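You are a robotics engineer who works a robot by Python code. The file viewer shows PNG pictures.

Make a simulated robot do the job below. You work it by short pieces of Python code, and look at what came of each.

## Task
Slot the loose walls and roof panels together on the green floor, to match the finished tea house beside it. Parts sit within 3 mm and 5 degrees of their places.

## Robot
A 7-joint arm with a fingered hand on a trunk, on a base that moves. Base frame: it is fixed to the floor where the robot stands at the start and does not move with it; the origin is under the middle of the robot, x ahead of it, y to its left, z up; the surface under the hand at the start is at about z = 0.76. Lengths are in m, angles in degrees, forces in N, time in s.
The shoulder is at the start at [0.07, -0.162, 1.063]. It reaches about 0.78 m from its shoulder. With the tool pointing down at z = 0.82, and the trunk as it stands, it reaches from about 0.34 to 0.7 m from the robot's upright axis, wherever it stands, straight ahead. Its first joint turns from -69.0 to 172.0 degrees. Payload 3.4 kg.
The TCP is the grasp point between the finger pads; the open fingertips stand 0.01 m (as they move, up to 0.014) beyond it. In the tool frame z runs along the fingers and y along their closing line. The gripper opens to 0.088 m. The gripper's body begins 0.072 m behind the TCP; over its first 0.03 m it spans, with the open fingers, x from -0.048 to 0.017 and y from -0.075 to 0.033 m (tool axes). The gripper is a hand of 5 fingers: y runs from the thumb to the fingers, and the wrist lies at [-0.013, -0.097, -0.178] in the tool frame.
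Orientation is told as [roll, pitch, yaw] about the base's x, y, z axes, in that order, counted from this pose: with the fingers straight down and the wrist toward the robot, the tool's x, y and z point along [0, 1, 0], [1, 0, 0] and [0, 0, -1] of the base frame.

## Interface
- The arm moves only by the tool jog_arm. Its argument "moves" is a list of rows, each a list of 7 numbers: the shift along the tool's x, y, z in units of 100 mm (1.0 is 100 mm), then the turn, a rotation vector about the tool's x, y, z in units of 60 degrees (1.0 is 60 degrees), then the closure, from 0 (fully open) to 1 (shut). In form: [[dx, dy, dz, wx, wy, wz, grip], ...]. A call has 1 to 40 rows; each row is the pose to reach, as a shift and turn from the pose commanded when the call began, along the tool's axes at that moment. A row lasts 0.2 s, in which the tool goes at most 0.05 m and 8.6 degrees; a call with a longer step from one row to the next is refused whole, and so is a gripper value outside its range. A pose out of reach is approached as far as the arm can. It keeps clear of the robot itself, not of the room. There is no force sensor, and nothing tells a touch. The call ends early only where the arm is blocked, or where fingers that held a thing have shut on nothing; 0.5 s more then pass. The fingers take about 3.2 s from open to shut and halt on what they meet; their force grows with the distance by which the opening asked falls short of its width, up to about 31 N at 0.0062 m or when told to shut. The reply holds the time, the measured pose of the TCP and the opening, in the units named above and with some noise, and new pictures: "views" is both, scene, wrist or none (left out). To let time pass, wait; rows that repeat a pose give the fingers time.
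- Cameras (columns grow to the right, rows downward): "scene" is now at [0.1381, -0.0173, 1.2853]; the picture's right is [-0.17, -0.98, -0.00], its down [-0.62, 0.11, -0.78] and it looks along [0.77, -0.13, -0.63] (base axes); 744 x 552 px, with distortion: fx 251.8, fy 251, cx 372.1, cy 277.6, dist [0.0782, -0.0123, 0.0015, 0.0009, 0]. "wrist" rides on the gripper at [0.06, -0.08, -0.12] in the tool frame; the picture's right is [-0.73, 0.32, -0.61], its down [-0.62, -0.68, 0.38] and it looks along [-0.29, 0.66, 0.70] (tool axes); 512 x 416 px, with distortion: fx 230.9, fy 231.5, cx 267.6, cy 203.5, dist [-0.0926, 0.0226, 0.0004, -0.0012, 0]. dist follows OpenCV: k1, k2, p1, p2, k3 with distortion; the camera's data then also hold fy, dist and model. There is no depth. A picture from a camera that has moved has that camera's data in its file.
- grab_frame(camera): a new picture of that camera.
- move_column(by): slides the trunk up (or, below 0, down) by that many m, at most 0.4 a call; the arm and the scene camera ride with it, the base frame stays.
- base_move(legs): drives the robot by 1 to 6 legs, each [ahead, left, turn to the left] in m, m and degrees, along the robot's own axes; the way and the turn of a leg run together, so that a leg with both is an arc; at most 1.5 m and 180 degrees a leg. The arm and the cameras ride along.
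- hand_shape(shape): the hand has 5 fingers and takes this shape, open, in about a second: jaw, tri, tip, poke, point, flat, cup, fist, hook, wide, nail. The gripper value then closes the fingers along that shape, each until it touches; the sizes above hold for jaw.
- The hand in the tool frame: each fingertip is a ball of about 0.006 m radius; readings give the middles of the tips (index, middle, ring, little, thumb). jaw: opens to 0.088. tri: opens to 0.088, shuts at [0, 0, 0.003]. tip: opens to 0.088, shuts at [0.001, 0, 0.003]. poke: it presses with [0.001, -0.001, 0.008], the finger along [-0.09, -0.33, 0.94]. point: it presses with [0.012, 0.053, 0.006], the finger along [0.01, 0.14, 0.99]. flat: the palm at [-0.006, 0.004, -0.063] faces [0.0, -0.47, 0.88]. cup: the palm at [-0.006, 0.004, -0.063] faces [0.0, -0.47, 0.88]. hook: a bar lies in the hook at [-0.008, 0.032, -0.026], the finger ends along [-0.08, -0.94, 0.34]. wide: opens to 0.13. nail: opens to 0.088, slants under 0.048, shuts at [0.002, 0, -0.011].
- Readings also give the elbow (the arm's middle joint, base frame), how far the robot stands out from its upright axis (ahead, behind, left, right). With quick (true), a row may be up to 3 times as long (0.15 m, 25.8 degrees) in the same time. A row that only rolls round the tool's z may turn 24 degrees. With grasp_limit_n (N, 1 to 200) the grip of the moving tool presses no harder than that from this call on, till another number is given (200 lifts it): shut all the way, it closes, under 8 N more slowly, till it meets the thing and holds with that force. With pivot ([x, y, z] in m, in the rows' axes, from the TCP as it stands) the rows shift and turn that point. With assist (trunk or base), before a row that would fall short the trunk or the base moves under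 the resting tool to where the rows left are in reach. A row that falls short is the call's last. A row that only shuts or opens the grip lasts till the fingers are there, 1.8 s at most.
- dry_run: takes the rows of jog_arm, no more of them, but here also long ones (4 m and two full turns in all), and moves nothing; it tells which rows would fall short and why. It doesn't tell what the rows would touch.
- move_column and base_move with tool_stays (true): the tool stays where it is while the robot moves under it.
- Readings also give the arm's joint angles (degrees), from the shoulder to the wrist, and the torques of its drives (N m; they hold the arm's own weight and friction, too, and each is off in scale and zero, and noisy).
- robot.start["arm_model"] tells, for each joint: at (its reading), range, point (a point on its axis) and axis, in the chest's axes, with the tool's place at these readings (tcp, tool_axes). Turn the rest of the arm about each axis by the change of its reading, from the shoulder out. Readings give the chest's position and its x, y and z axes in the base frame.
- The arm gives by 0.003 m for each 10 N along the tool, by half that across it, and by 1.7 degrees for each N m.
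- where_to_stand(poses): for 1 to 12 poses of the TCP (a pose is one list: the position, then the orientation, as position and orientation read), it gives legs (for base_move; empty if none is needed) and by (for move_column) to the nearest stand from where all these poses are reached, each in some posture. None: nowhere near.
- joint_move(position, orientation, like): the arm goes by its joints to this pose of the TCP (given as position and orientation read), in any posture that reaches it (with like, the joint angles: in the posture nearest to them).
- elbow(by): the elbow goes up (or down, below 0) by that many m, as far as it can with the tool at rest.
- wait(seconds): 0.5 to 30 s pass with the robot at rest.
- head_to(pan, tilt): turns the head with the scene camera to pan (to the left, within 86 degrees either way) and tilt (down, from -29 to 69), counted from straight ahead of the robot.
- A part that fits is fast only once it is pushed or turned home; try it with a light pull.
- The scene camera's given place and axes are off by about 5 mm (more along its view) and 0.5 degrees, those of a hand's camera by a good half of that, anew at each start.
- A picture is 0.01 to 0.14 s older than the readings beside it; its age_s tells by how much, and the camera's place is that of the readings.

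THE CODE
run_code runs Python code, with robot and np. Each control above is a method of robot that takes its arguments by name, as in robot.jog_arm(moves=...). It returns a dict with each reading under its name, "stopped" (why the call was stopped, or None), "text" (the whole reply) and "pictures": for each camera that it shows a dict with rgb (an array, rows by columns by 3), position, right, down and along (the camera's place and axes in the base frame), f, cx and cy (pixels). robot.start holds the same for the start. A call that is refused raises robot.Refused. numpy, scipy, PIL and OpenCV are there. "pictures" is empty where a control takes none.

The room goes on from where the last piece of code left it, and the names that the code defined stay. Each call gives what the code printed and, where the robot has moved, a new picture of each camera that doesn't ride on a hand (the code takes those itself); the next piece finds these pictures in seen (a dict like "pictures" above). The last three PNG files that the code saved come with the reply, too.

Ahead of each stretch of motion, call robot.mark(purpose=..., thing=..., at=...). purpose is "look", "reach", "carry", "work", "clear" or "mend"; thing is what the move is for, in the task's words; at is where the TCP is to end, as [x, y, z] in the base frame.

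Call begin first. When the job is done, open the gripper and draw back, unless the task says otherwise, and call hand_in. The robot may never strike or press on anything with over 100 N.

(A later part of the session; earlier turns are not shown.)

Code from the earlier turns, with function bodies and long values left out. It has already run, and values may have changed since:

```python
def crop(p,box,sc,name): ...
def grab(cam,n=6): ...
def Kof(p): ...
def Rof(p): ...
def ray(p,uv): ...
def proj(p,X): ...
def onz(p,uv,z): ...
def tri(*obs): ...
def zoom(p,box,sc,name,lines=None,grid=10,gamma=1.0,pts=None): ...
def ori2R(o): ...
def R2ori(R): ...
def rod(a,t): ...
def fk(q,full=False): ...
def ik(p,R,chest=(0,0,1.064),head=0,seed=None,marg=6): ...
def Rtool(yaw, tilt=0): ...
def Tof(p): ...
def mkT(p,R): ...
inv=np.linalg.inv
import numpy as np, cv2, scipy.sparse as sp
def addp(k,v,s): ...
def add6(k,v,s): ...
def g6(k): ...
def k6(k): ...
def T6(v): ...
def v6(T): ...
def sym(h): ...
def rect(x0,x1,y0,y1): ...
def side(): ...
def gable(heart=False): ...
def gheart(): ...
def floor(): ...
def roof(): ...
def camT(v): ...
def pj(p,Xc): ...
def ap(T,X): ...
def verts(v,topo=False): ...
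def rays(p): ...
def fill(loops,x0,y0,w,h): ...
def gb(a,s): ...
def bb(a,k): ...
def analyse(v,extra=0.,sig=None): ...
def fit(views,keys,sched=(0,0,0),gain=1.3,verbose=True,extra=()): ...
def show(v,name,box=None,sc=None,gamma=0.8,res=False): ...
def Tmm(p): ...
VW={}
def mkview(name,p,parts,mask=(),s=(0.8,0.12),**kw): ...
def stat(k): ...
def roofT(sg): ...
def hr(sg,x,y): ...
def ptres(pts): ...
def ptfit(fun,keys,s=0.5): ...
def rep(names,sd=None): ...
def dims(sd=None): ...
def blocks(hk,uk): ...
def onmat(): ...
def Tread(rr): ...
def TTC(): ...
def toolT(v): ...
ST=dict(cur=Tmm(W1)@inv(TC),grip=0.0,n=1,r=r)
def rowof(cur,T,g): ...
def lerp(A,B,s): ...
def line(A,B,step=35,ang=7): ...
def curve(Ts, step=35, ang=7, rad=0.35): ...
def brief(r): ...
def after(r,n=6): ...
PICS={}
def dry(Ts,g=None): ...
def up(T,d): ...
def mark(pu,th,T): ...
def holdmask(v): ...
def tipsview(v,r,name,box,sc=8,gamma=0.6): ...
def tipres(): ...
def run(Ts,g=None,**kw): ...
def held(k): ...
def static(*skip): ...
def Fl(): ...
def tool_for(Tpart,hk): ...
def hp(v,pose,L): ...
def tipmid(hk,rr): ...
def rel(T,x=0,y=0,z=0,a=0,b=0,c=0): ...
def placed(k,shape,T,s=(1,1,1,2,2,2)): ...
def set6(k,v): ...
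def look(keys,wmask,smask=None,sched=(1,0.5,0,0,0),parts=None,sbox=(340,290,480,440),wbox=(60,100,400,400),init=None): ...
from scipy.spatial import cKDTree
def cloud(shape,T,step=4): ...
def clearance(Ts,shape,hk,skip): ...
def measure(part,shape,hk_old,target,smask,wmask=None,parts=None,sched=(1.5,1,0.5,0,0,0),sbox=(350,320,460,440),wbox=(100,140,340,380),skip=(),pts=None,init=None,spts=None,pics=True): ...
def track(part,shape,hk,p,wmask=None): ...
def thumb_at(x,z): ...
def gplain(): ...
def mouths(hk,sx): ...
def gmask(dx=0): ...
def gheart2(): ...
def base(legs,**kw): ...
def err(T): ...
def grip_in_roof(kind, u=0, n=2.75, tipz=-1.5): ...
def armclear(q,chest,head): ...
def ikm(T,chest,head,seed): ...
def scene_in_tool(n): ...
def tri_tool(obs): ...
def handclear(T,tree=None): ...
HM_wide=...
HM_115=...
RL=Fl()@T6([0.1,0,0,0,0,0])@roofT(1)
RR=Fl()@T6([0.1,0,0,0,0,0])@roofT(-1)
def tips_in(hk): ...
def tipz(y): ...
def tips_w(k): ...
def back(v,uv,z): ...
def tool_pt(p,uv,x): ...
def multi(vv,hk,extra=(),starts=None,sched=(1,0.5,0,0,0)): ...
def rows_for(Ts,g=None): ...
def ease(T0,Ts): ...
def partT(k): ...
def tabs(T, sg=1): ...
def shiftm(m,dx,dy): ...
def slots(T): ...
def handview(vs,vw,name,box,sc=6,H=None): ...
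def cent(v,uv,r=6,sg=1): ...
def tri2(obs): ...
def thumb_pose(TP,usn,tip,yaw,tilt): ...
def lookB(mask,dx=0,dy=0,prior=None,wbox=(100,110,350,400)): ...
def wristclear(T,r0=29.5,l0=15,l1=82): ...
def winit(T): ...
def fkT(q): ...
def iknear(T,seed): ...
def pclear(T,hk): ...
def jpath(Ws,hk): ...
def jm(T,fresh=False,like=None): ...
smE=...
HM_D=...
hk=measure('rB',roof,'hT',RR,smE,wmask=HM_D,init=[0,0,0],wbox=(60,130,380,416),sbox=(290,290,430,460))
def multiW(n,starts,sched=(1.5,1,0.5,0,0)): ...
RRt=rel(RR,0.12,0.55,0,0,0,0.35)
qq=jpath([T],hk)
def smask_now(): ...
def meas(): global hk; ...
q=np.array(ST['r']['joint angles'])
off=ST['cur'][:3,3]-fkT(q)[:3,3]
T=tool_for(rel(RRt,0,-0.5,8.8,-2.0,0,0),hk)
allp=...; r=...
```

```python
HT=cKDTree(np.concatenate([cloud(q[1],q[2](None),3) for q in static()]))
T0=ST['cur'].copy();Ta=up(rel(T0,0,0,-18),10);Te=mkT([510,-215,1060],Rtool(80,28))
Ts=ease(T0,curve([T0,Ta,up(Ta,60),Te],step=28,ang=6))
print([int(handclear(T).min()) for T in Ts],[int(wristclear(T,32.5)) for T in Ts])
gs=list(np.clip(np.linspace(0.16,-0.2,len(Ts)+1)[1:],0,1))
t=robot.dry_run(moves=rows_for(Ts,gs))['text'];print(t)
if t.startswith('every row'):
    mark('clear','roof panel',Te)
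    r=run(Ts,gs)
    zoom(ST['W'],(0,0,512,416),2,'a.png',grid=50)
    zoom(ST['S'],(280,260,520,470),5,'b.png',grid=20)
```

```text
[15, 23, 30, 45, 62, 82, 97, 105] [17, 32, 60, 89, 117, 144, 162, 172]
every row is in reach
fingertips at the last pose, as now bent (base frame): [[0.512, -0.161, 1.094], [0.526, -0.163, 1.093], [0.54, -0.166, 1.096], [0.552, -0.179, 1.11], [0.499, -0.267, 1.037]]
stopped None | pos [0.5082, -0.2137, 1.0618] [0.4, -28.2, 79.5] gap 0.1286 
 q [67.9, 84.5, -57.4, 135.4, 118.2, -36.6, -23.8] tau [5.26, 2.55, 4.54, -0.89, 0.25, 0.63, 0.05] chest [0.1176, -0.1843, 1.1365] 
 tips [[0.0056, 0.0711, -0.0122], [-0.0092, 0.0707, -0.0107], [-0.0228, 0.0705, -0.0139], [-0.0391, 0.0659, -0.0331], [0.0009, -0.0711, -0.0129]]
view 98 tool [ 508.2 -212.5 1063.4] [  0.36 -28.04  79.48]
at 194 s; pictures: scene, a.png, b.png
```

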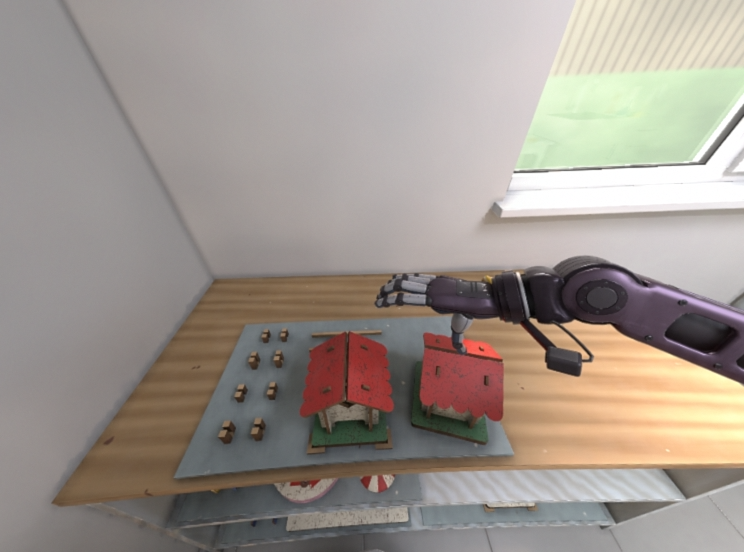

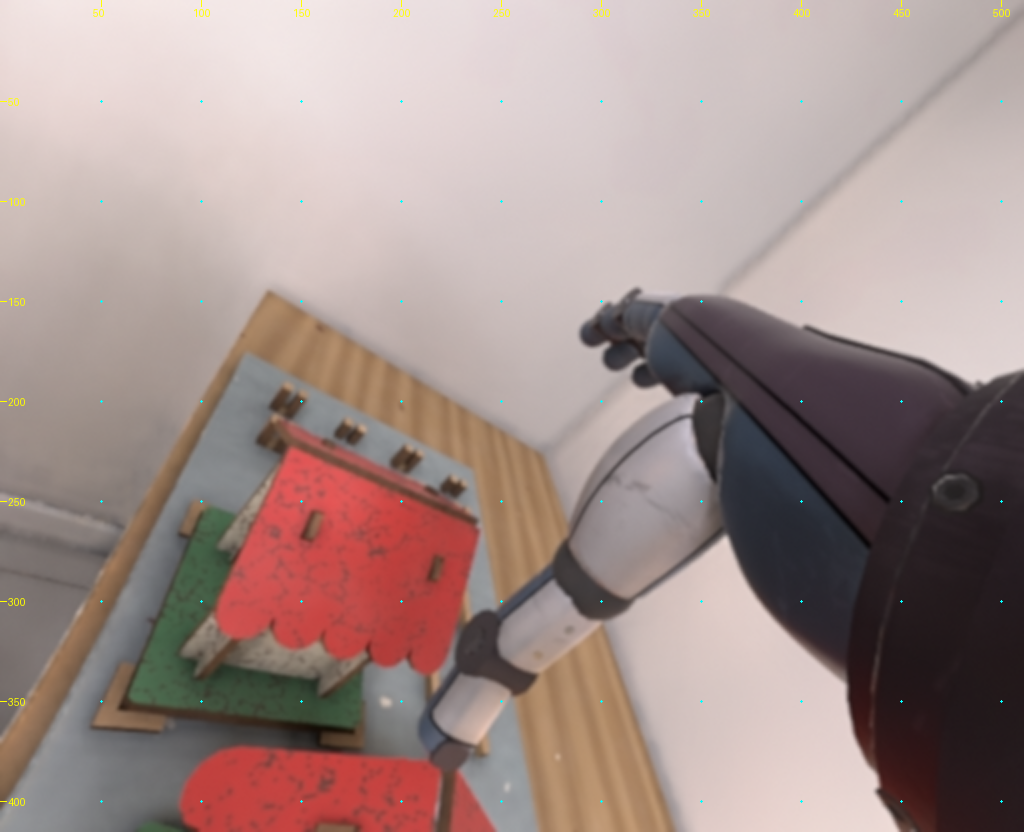

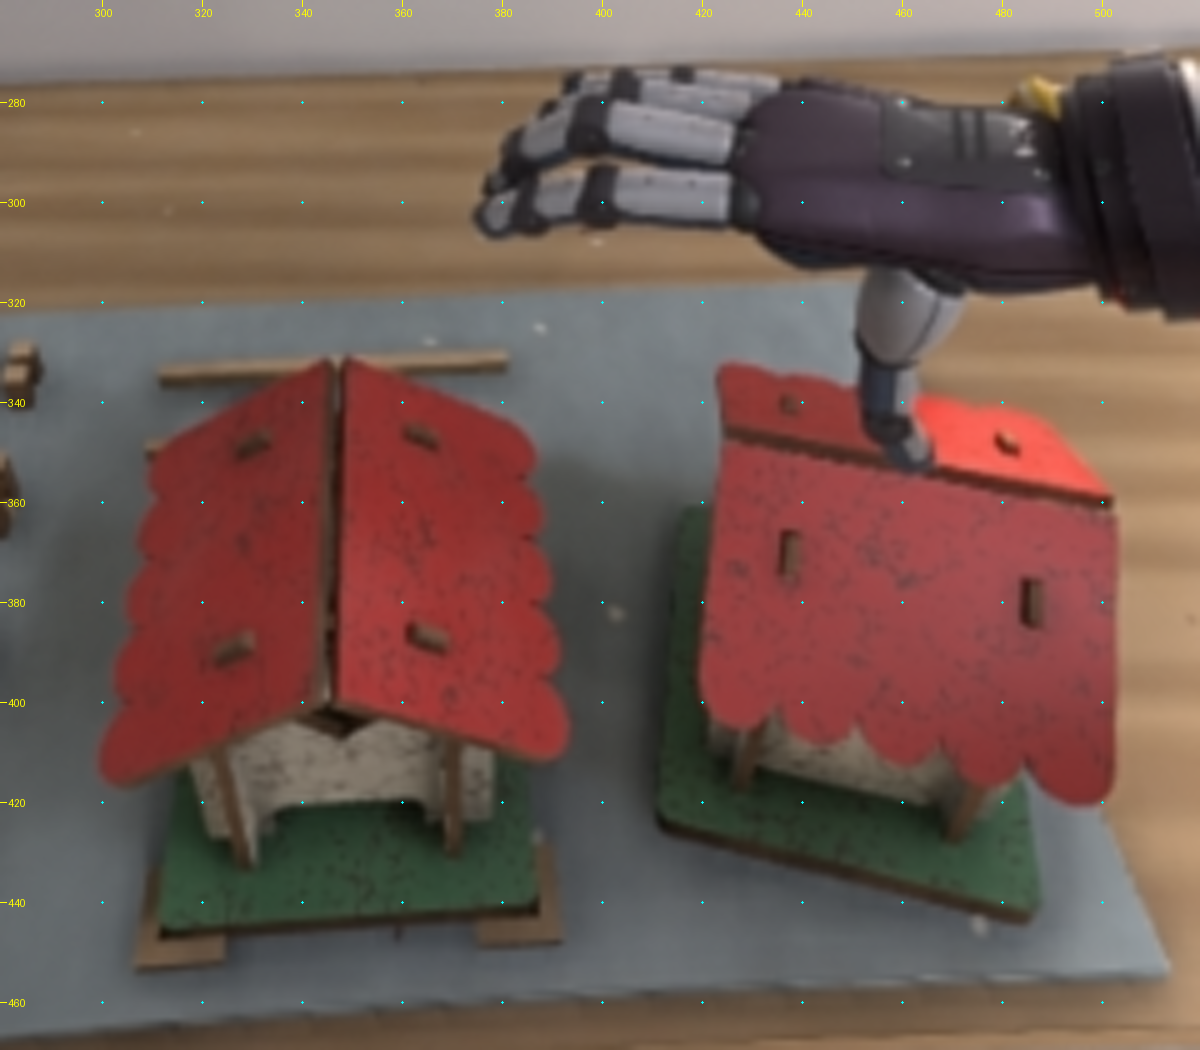

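```python
smF=[(372,308),(376,280),(395,270),(520,266),(600,255),(744,300),(744,390),(585,380),(540,375),(520,326),(472,322),(468,358),(450,352),(448,316),(425,310)]
keys=['pA','pB','pN','pF','pL','pR']
look([],HM_wide,smF,init=winit(ST['aim']),wbox=(40,170,260,416),sbox=(290,315,510,460))
multi_keys=sum([k6(k) for k in keys],[])
vv=[VW['W98'],VW['S98'],VW['W97']]
sd=fit(vv,sum([k6(v['name']) for v in vv],[])+multi_keys,sched=(1,0.5,0,0,0),gain=1.1,verbose=False);rep(keys,sd);print([round(analyse(v)['rms'],1) for v in vv])
print('A vs seat',v6(inv(RL)@partT('pA')).round(2));print('B vs seat',v6(inv(RR)@partT('pB')).round(2))
for k in['hs1','hs-1','hg1','hg-1','hr1','hr-1']: print(k,v6(inv(partT('hf'))@partT(k)).round(2))
for k in keys: print(k,v6(inv(partT('fl_'))@partT(k)).round(2))
show(vv[0],'a.png',box=(40,170,260,416),sc=4);show(vv[1],'b.png',box=(290,315,510,460),sc=6)
```

```text
0 [6.7, 7.0] max step S98.0 0.25
W98 [-0.23  3.91 -3.41  0.12  0.1  -0.06] [0.12 0.11 0.09 0.02 0.02 0.02]
S98 [ 2.03 -0.49 -0.46  0.02  0.01  0.03] [0.26 0.29 0.19 0.03 0.02 0.01]
tool [ 508.72 -217.18 1062.1 ] [  0.25 -28.18  79.57] cmd-tool [2.02 5.64 0.68]
pA [ -0.13   0.61 157.12 -34.75  -0.03   0.1 ] [0.16 0.15 0.11 0.1  0.06 0.12]
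pB [  -0.02   -1.25  156.91  -34.9     0.03 -179.56] [0.09 0.08 0.12 0.06 0.05 0.04]
pN [-42.5   -0.79  -0.26  -0.2    0.03   0.65] [0.16 0.23 0.27 0.19 0.08 0.13]
pF [42.92  0.04 -0.24 -0.02 -0.11  0.15] [0.45 0.41 0.48 0.21 0.19 0.36]
pL [ 0.07 42.6   0.09 -0.14 -0.25 90.53] [0.35 0.79 0.29 0.3  0.41 0.87]
pR [  0.84 -42.79  -0.43  -0.35  -0.19  90.55] [0.13 0.17 0.23 0.13 0.16 0.27]
[6.6, 6.9, 7.0]
A vs seat [-0.23  0.64 -0.39  0.19 -0.08  0.06]
B vs seat [ 0.12  1.29 -0.2   0.03 -0.23  0.38]
hs1 [-0.   42.57 -0.    0.    0.   90.  ]
hs-1 [ -0.   -42.57  -0.     0.     0.    90.  ]
hg1 [42.56 -0.   -0.    0.    0.    0.  ]
hg-1 [-42.56   0.    -0.     0.     0.     0.  ]
hr1 [ -0.     0.31 157.81 -34.93   0.     0.  ]
hr-1 [ -0.    -0.31 157.81 -34.93   0.   180.  ]
pA [  0.03   0.57 157.12 -34.73   0.03   0.1 ]
pB [   0.15   -1.28  156.91  -34.92   -0.02 -179.56]
pN [-42.5   -0.79  -0.22  -0.19   0.09   0.65]
pF [42.92  0.04 -0.29 -0.01 -0.06  0.15]
pL [ 0.07 42.6   0.1  -0.08 -0.26 90.53]
pR [  0.84 -42.79  -0.44  -0.3   -0.21  90.55]
at 194 s; pictures: a.png, b.png
```

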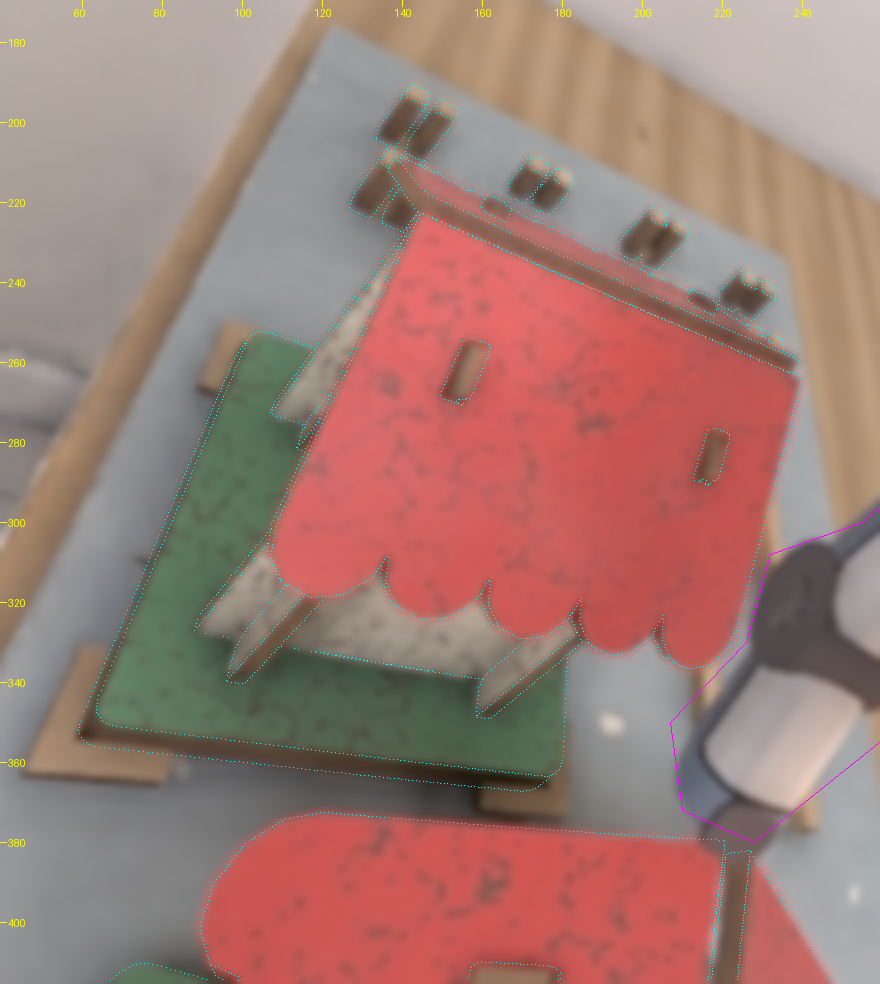

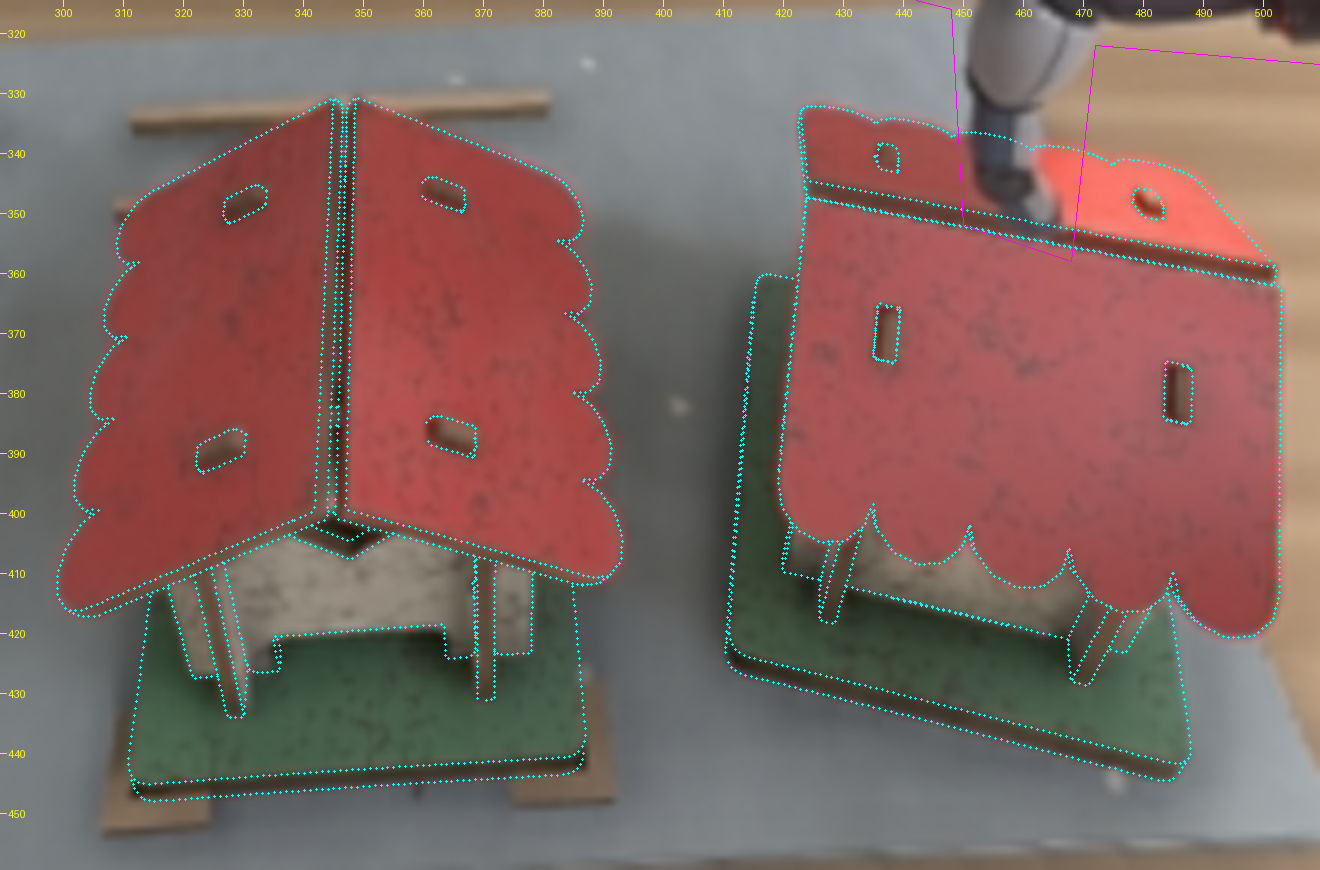

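Request:
hand_in()

```text
Handed in.
```

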